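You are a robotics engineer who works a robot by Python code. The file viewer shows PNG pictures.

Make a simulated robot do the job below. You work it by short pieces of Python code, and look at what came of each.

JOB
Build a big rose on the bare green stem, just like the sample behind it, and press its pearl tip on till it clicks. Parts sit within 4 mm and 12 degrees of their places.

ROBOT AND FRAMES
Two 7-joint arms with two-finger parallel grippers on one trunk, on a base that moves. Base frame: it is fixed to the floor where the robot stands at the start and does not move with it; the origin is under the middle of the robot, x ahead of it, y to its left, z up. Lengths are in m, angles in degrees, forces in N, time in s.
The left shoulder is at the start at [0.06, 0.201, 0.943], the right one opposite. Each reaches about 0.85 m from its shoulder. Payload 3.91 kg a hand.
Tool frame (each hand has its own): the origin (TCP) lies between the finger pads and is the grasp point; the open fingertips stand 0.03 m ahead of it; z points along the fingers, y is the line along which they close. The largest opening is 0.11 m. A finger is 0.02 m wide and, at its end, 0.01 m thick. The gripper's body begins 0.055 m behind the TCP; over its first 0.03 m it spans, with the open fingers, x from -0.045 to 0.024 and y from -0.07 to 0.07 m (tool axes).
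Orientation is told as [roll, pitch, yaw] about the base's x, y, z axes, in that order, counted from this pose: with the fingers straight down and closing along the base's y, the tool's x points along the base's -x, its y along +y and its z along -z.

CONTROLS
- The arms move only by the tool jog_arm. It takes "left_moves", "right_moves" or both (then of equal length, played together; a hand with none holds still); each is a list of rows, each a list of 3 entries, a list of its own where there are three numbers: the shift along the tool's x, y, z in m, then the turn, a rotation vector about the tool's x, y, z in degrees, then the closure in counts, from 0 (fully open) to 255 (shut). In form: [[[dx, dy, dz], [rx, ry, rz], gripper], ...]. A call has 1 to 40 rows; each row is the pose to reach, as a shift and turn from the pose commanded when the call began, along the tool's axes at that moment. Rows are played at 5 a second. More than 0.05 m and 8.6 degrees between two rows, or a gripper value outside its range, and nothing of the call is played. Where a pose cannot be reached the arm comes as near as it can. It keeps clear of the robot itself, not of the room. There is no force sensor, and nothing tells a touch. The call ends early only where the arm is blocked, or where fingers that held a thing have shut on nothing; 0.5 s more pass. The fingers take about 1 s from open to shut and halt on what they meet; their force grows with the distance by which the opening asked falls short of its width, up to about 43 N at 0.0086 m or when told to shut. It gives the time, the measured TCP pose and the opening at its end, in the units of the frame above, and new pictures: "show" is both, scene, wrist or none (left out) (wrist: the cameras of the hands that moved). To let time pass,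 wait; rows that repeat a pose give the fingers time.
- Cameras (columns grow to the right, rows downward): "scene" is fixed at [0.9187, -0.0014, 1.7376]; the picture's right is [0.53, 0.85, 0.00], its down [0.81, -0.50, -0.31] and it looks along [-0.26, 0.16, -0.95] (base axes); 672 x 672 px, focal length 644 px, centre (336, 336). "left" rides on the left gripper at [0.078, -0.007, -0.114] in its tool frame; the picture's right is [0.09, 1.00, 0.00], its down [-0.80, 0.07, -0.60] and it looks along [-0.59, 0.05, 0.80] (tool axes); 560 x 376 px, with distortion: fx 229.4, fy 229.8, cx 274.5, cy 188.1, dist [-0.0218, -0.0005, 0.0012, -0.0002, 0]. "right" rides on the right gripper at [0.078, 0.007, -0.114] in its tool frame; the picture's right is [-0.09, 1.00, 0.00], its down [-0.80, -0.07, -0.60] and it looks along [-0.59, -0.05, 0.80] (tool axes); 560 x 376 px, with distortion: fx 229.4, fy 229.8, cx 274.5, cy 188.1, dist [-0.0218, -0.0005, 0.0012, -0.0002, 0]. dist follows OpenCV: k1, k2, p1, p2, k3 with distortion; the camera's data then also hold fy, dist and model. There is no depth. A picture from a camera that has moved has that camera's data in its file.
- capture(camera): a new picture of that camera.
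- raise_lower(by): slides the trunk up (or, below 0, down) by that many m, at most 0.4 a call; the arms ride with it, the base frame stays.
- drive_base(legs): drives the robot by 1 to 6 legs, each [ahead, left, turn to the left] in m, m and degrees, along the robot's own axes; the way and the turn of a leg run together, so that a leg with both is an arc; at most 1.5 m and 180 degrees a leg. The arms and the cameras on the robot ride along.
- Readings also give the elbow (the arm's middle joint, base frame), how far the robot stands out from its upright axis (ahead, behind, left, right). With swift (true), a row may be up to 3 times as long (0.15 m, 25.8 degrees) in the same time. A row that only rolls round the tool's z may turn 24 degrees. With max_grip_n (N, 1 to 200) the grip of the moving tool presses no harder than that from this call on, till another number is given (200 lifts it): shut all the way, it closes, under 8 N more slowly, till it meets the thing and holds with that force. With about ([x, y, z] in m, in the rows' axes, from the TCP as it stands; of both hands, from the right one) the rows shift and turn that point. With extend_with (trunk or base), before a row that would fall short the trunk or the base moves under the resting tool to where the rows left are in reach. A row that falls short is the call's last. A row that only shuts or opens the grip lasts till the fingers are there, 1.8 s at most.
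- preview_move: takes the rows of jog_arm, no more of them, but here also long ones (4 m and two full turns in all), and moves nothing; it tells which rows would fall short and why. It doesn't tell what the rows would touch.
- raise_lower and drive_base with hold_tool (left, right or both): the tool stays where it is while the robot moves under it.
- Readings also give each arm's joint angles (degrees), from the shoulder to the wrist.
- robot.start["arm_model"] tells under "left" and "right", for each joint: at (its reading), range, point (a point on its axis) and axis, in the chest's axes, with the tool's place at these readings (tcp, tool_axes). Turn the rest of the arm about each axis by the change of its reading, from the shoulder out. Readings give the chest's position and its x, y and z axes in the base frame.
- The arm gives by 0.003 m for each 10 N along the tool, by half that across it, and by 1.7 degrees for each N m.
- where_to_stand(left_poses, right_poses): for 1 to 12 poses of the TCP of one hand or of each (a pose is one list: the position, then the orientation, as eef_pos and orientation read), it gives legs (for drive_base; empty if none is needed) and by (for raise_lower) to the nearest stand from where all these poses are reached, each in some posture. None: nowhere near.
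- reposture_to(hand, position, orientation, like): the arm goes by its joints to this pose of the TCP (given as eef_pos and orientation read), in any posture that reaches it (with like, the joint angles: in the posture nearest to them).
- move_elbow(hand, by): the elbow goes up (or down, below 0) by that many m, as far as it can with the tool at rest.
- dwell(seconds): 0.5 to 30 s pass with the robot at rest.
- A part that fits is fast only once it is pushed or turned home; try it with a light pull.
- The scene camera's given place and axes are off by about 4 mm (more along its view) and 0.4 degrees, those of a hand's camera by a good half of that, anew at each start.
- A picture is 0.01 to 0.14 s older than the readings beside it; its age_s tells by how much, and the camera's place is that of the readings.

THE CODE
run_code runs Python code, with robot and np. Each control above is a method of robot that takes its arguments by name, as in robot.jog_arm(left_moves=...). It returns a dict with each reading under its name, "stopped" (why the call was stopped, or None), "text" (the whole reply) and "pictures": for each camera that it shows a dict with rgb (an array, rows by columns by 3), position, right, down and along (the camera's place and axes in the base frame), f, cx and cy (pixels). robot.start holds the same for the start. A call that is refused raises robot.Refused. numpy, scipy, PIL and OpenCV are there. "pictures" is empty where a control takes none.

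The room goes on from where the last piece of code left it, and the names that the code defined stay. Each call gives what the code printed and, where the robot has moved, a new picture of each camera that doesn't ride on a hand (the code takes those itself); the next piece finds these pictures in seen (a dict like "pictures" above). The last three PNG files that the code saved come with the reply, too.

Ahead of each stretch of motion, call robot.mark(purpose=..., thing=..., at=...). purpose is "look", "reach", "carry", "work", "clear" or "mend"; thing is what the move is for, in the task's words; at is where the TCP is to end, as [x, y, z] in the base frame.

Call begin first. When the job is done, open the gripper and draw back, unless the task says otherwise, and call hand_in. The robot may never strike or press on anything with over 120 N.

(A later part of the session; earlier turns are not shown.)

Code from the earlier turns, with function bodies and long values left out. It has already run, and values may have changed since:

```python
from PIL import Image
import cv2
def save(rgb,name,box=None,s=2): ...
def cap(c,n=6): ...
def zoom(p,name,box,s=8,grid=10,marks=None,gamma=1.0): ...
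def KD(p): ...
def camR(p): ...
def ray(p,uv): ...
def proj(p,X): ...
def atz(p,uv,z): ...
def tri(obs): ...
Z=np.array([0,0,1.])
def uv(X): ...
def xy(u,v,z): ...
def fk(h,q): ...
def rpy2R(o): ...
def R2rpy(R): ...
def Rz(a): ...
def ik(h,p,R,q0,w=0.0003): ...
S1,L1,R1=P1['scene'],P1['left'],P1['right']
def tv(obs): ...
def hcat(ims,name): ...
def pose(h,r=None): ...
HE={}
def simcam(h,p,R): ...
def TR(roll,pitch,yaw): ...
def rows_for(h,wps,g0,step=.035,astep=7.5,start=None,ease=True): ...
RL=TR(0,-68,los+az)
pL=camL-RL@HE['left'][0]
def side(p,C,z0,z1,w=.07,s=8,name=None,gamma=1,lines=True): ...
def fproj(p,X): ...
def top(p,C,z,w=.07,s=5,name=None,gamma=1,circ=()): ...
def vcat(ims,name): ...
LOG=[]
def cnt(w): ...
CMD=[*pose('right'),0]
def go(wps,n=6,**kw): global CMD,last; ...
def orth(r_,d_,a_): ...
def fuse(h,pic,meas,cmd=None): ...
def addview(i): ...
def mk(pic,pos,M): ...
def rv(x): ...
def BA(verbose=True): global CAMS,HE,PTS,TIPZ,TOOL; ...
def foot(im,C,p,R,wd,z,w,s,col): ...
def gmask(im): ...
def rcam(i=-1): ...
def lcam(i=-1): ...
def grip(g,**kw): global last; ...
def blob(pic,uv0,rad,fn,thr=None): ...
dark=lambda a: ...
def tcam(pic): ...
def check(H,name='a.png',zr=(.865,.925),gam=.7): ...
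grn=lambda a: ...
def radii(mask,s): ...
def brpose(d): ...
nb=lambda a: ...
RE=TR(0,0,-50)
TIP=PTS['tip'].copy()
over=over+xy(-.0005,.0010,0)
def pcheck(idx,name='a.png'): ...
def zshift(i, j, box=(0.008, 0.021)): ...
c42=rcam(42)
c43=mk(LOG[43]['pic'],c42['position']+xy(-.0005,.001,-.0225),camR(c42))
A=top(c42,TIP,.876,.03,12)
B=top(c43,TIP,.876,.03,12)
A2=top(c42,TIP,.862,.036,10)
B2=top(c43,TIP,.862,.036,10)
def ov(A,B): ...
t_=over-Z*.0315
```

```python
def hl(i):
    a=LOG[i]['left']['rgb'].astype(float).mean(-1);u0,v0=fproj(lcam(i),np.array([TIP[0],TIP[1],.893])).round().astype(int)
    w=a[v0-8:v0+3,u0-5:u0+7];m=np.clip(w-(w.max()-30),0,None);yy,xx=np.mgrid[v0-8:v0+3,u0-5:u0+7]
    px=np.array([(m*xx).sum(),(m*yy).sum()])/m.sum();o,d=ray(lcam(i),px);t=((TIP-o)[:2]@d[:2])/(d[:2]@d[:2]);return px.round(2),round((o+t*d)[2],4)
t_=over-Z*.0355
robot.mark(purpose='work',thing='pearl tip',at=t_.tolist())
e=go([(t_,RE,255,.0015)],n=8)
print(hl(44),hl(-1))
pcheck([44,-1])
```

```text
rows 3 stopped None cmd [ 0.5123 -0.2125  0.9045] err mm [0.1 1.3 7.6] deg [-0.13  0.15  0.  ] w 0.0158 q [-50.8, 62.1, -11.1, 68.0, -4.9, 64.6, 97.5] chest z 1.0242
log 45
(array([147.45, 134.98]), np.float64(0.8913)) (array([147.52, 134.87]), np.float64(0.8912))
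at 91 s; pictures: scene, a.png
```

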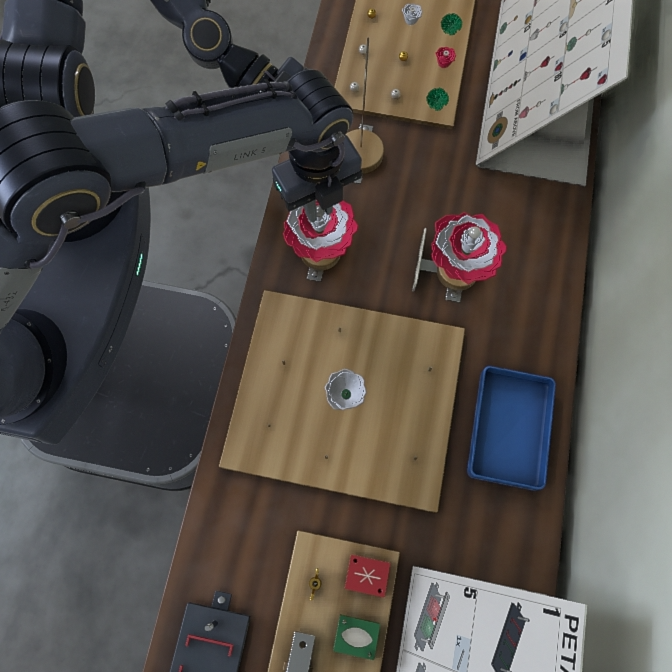

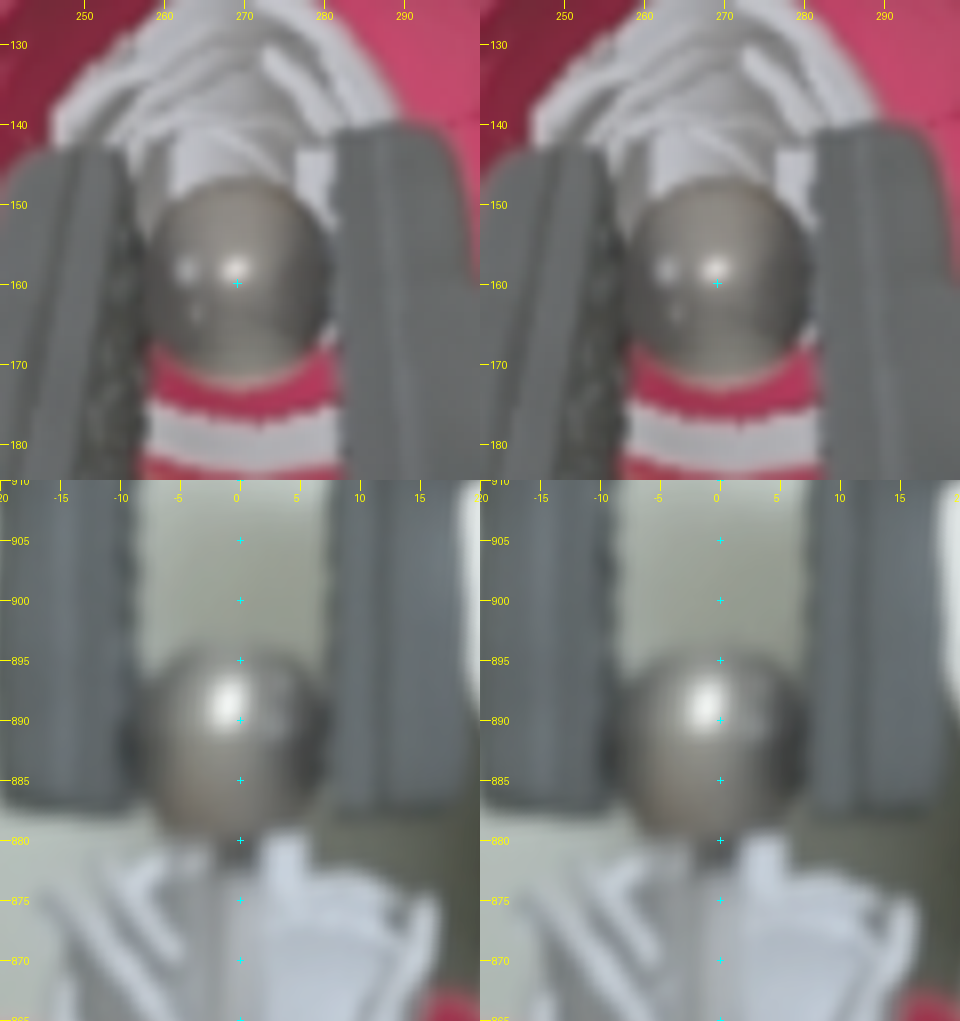

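```python
t_=over-Z*.0265
robot.mark(purpose='work',thing='pearl tip',at=t_.tolist())
e=go([(t_,RE,255,.003)],n=8)
print(hl(44),hl(45),hl(-1))
pcheck([45,-1])
```

```text
rows 4 stopped None cmd [ 0.5123 -0.2125  0.9135] err mm [ 0.1  1.5 -1.4] deg [-0.33  0.24 -0.  ] w 0.0158 q [-51.0, 62.1, -11.1, 67.9, -4.9, 65.0, 97.5] chest z 1.0233
log 46
(array([147.45, 134.98]), np.float64(0.8913)) (array([147.52, 134.87]), np.float64(0.8912)) (array([146.71, 135.06]), np.float64(0.8914))
at 92 s; pictures: scene, a.png
```

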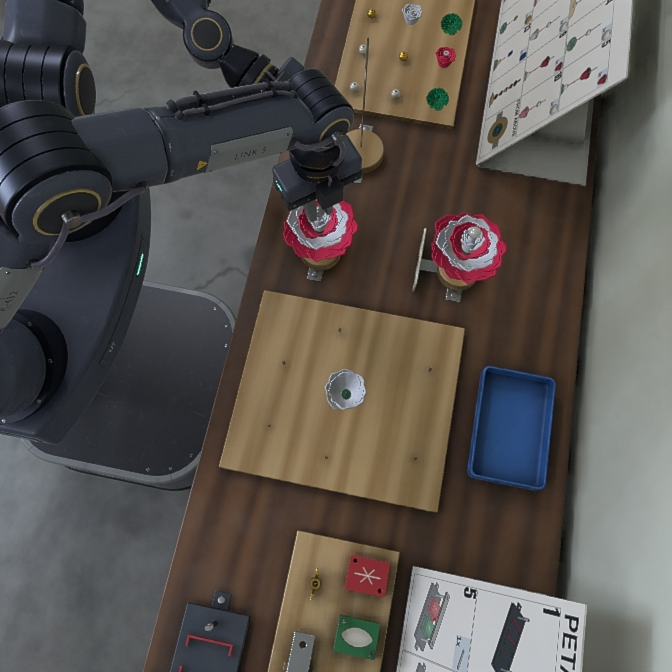

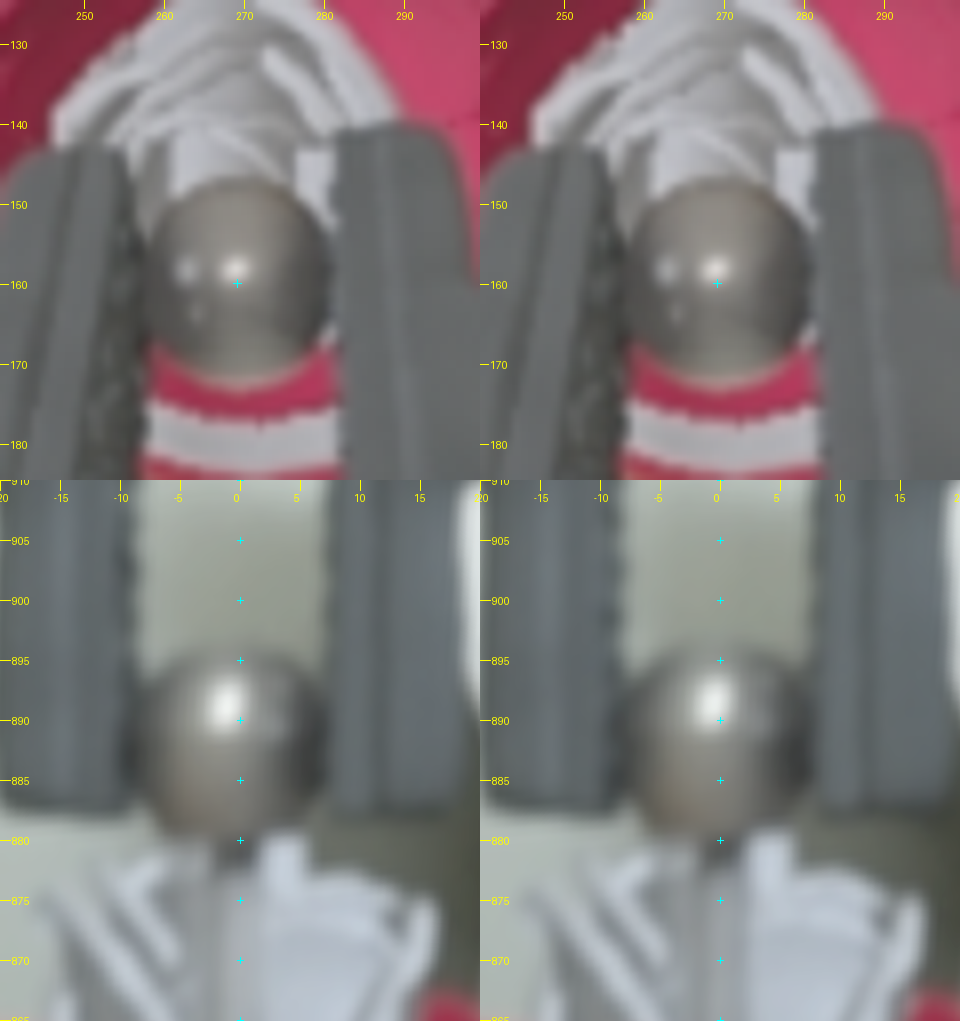

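```python
print(hl(43),hl(44))
def fit_shift(i,dz):
    A=np.asarray(top(c42,TIP,.861,.036,5).convert('L')).astype(float)
    yy,xx=np.mgrid[:A.shape[0],:A.shape[1]];uu=36-yy/5;vv=36-xx/5;rr=np.hypot(uu,vv)
    m=(rr>21)&(rr<32)&((-.68*uu+.73*vv)>10)
    best=[]
    for du in np.arange(-1.5,1.6,.25):
        for dv in np.arange(-1.5,1.6,.25):
            ci=mk(LOG[i]['pic'],c42['position']+xy(-.0005+du/1000,.001+dv/1000,dz),camR(c42))
            B=np.asarray(top(ci,TIP,.861,.036,5).convert('L')).astype(float)
            best.append((np.corrcoef(A[m],B[m])[0,1],du,dv))
    return max(best)
print(fit_shift(43,-.0225),fit_shift(46,-.0291))
```

```text
(array([147.69, 136.24]), np.float64(0.8924)) (array([147.45, 134.98]), np.float64(0.8913))
(np.float64(0.9855593995145986), np.float64(0.0), np.float64(0.0)) (np.float64(0.9840960544526902), np.float64(0.5), np.float64(-0.25))
at 92 s; pictures: none, as the robot has not moved
```

```python
end=xy(.44,-.44,1.02)
robot.mark(purpose='clear',thing='pearl tip',at=end.tolist())
grip(cnt(.05))
rowsR=rows_for('right',[(CMD[0]+Z*.035,RE,cnt(.08),.016),(end,RE,0,.04)],CMD[2],start=(CMD[0],CMD[1]))
n=len(rowsR);s_=np.linspace(0,1,n+1)[1:];s_=s_*s_*(3-2*s_)
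rowsL=[[[0,0,float(-.07*k)],[0,0,0],int(255*(1-np.clip((k-.5)*2,0,1)))] for k in s_]
pv=robot.preview_move(left_moves=rowsL,right_moves=rowsR)['text'];print(pv)
assert 'every row' in pv
last=robot.jog_arm(left_moves=rowsL,right_moves=rowsR);print(last['text'])
S5=mk(cap('scene',8),CAMS['S']['position'],camR(CAMS['S']))
L5=cap('left',8);p,R=fuse('left',L5,pose('left'),(pL-RL[:,2]*.07,RL));L5=mk(L5,p+R@HE['left'][0],R@HE['left'][1])
hcat([top(S5,TIP,.85,.075,5),top(S5,PTS['samppearl'],.85,.075,5)],'a.png')
hcat([side(L5,TIP,.78,.905,.07,5.5),side(L5,PTS['samppearl'],.78,.905,.07,5.5)],'b.png')
d=np.abs(S5['rgb'].astype(int)-S1['rgb'].astype(int)).max(-1)
save(np.clip(d*4,0,255).astype(np.uint8),'c.png',None,1.3)
```

```text
w 0.0493 stopped None err [1.  1.2 0.8]
log 47
every row is in reach
time_s: 95.9
left_eef_pos: [0.3482, 0.2611, 0.9336]
left_orientation: [0.8, -68.2, 25.7]
left_gripper_width: 0.1099
left_joint angles: [122.4, 53.8, 88.0, 142.2, -21.2, -2.2, -66.7]
left_elbow: [-0.0839, 0.0571, 1.129]
right_eef_pos: [0.6226, 0.0159, 1.0197]
right_orientation: [-0.1, 0.3, -3.3]
right_gripper_width: 0.1081
right_joint angles: [-46.4, 19.9, -15.9, 105.4, -12.6, 66.5, 87.5]
right_elbow: [0.5916, -0.2705, 1.3497]
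left joints allow a turn about the tool's z of: [170.0, -350.0]
right joints allow a turn about the tool's z of: [160.0, -310.0]
trunk travel left (down, up): [-0.467, 0.123]
robot x, y, heading: [0.3273, -0.2134, 46.9]
stands out: [0.428, 0.287, 0.557, 0.298]
chest position: [0.3281, -0.2116, 1.0218]
chest axes: [[0.683, 0.7304, -0.0007], [-0.7304, 0.683, -0.001], [-0.0002, 0.0012, 1.0]]
at 96 s; pictures: scene, a.png, b.png, c.png
```

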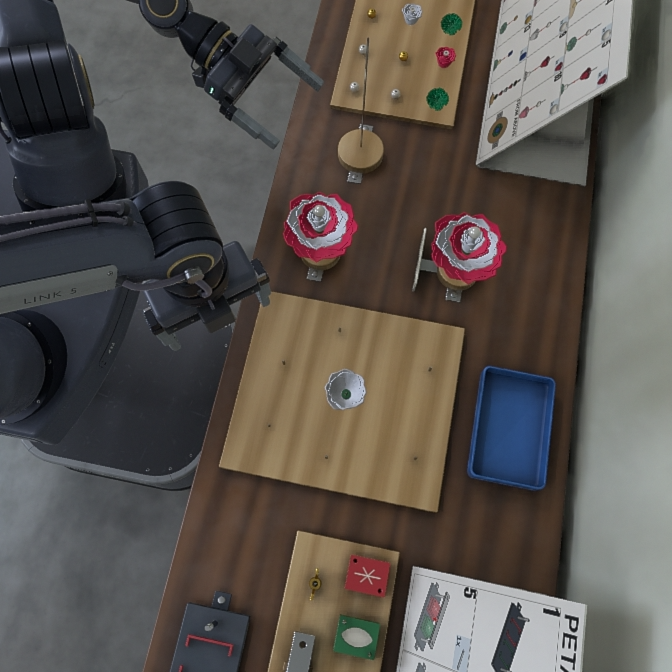

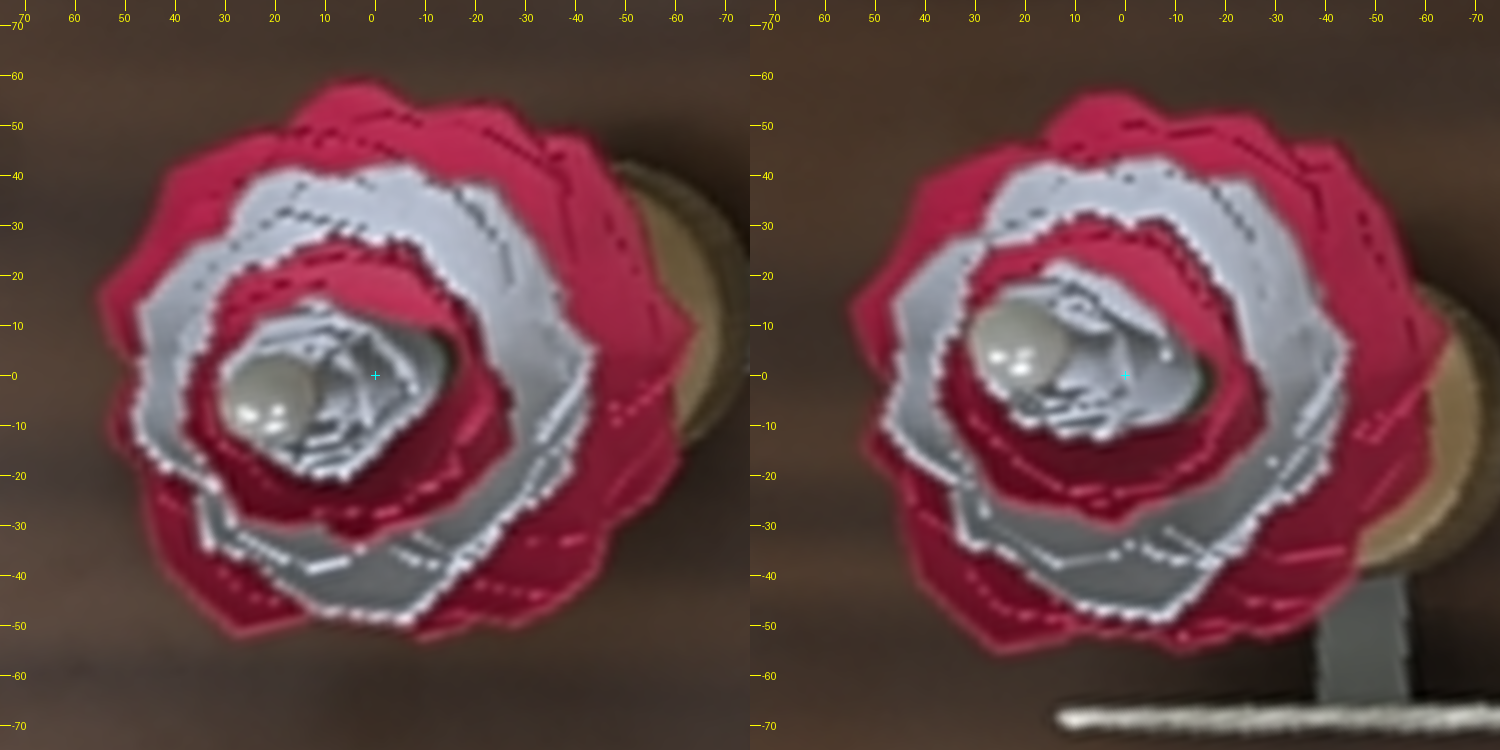

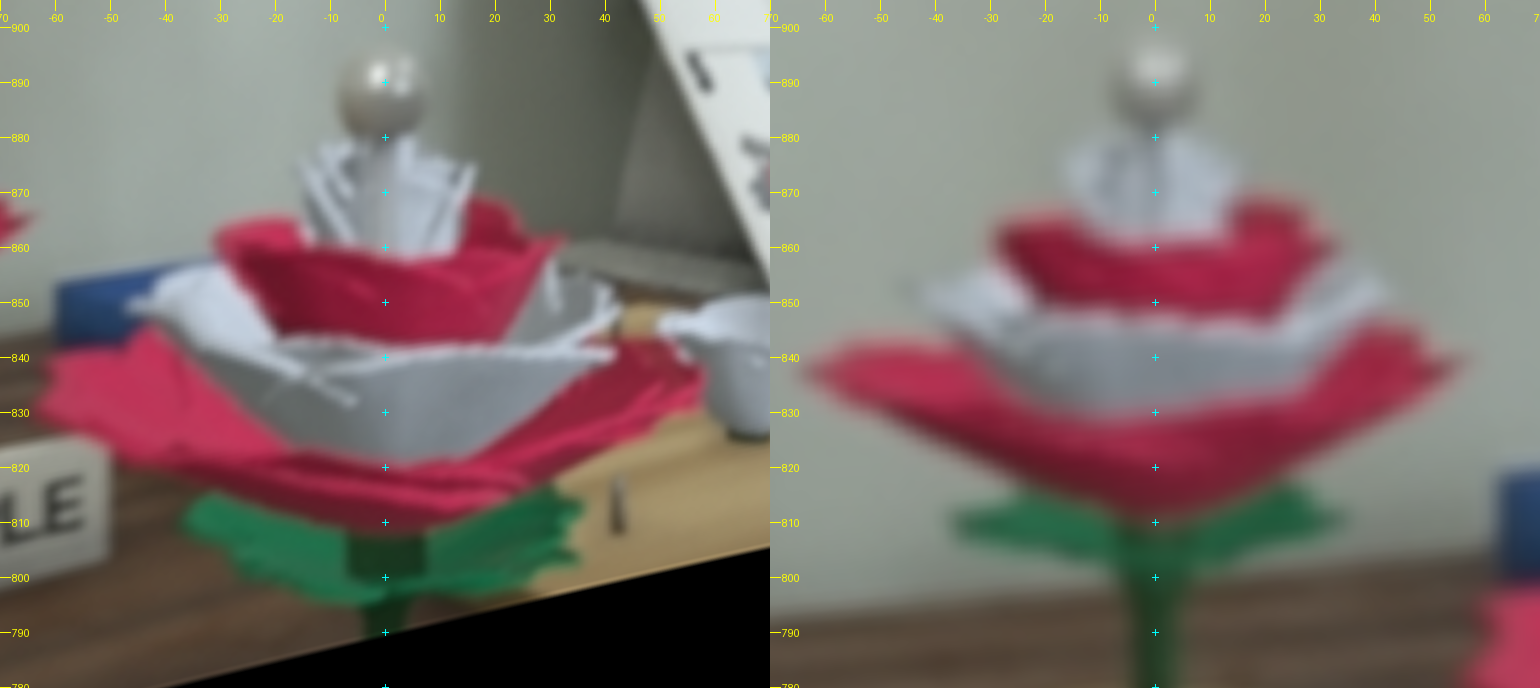

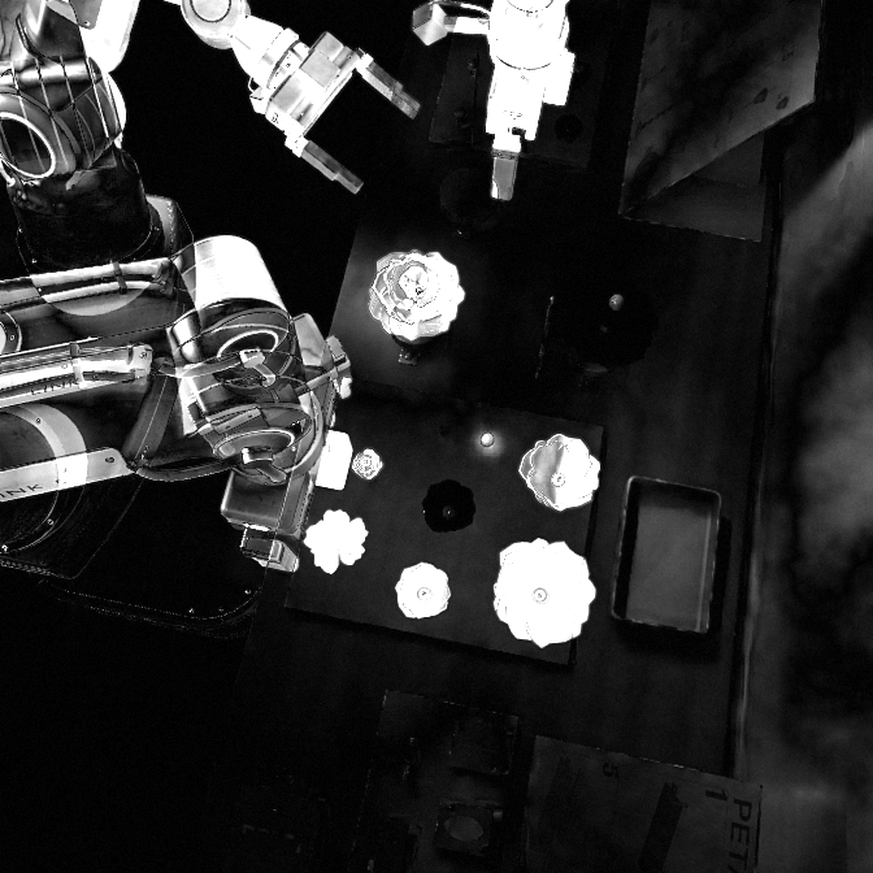

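Request:
hand_in()

```text
Handed in.
```

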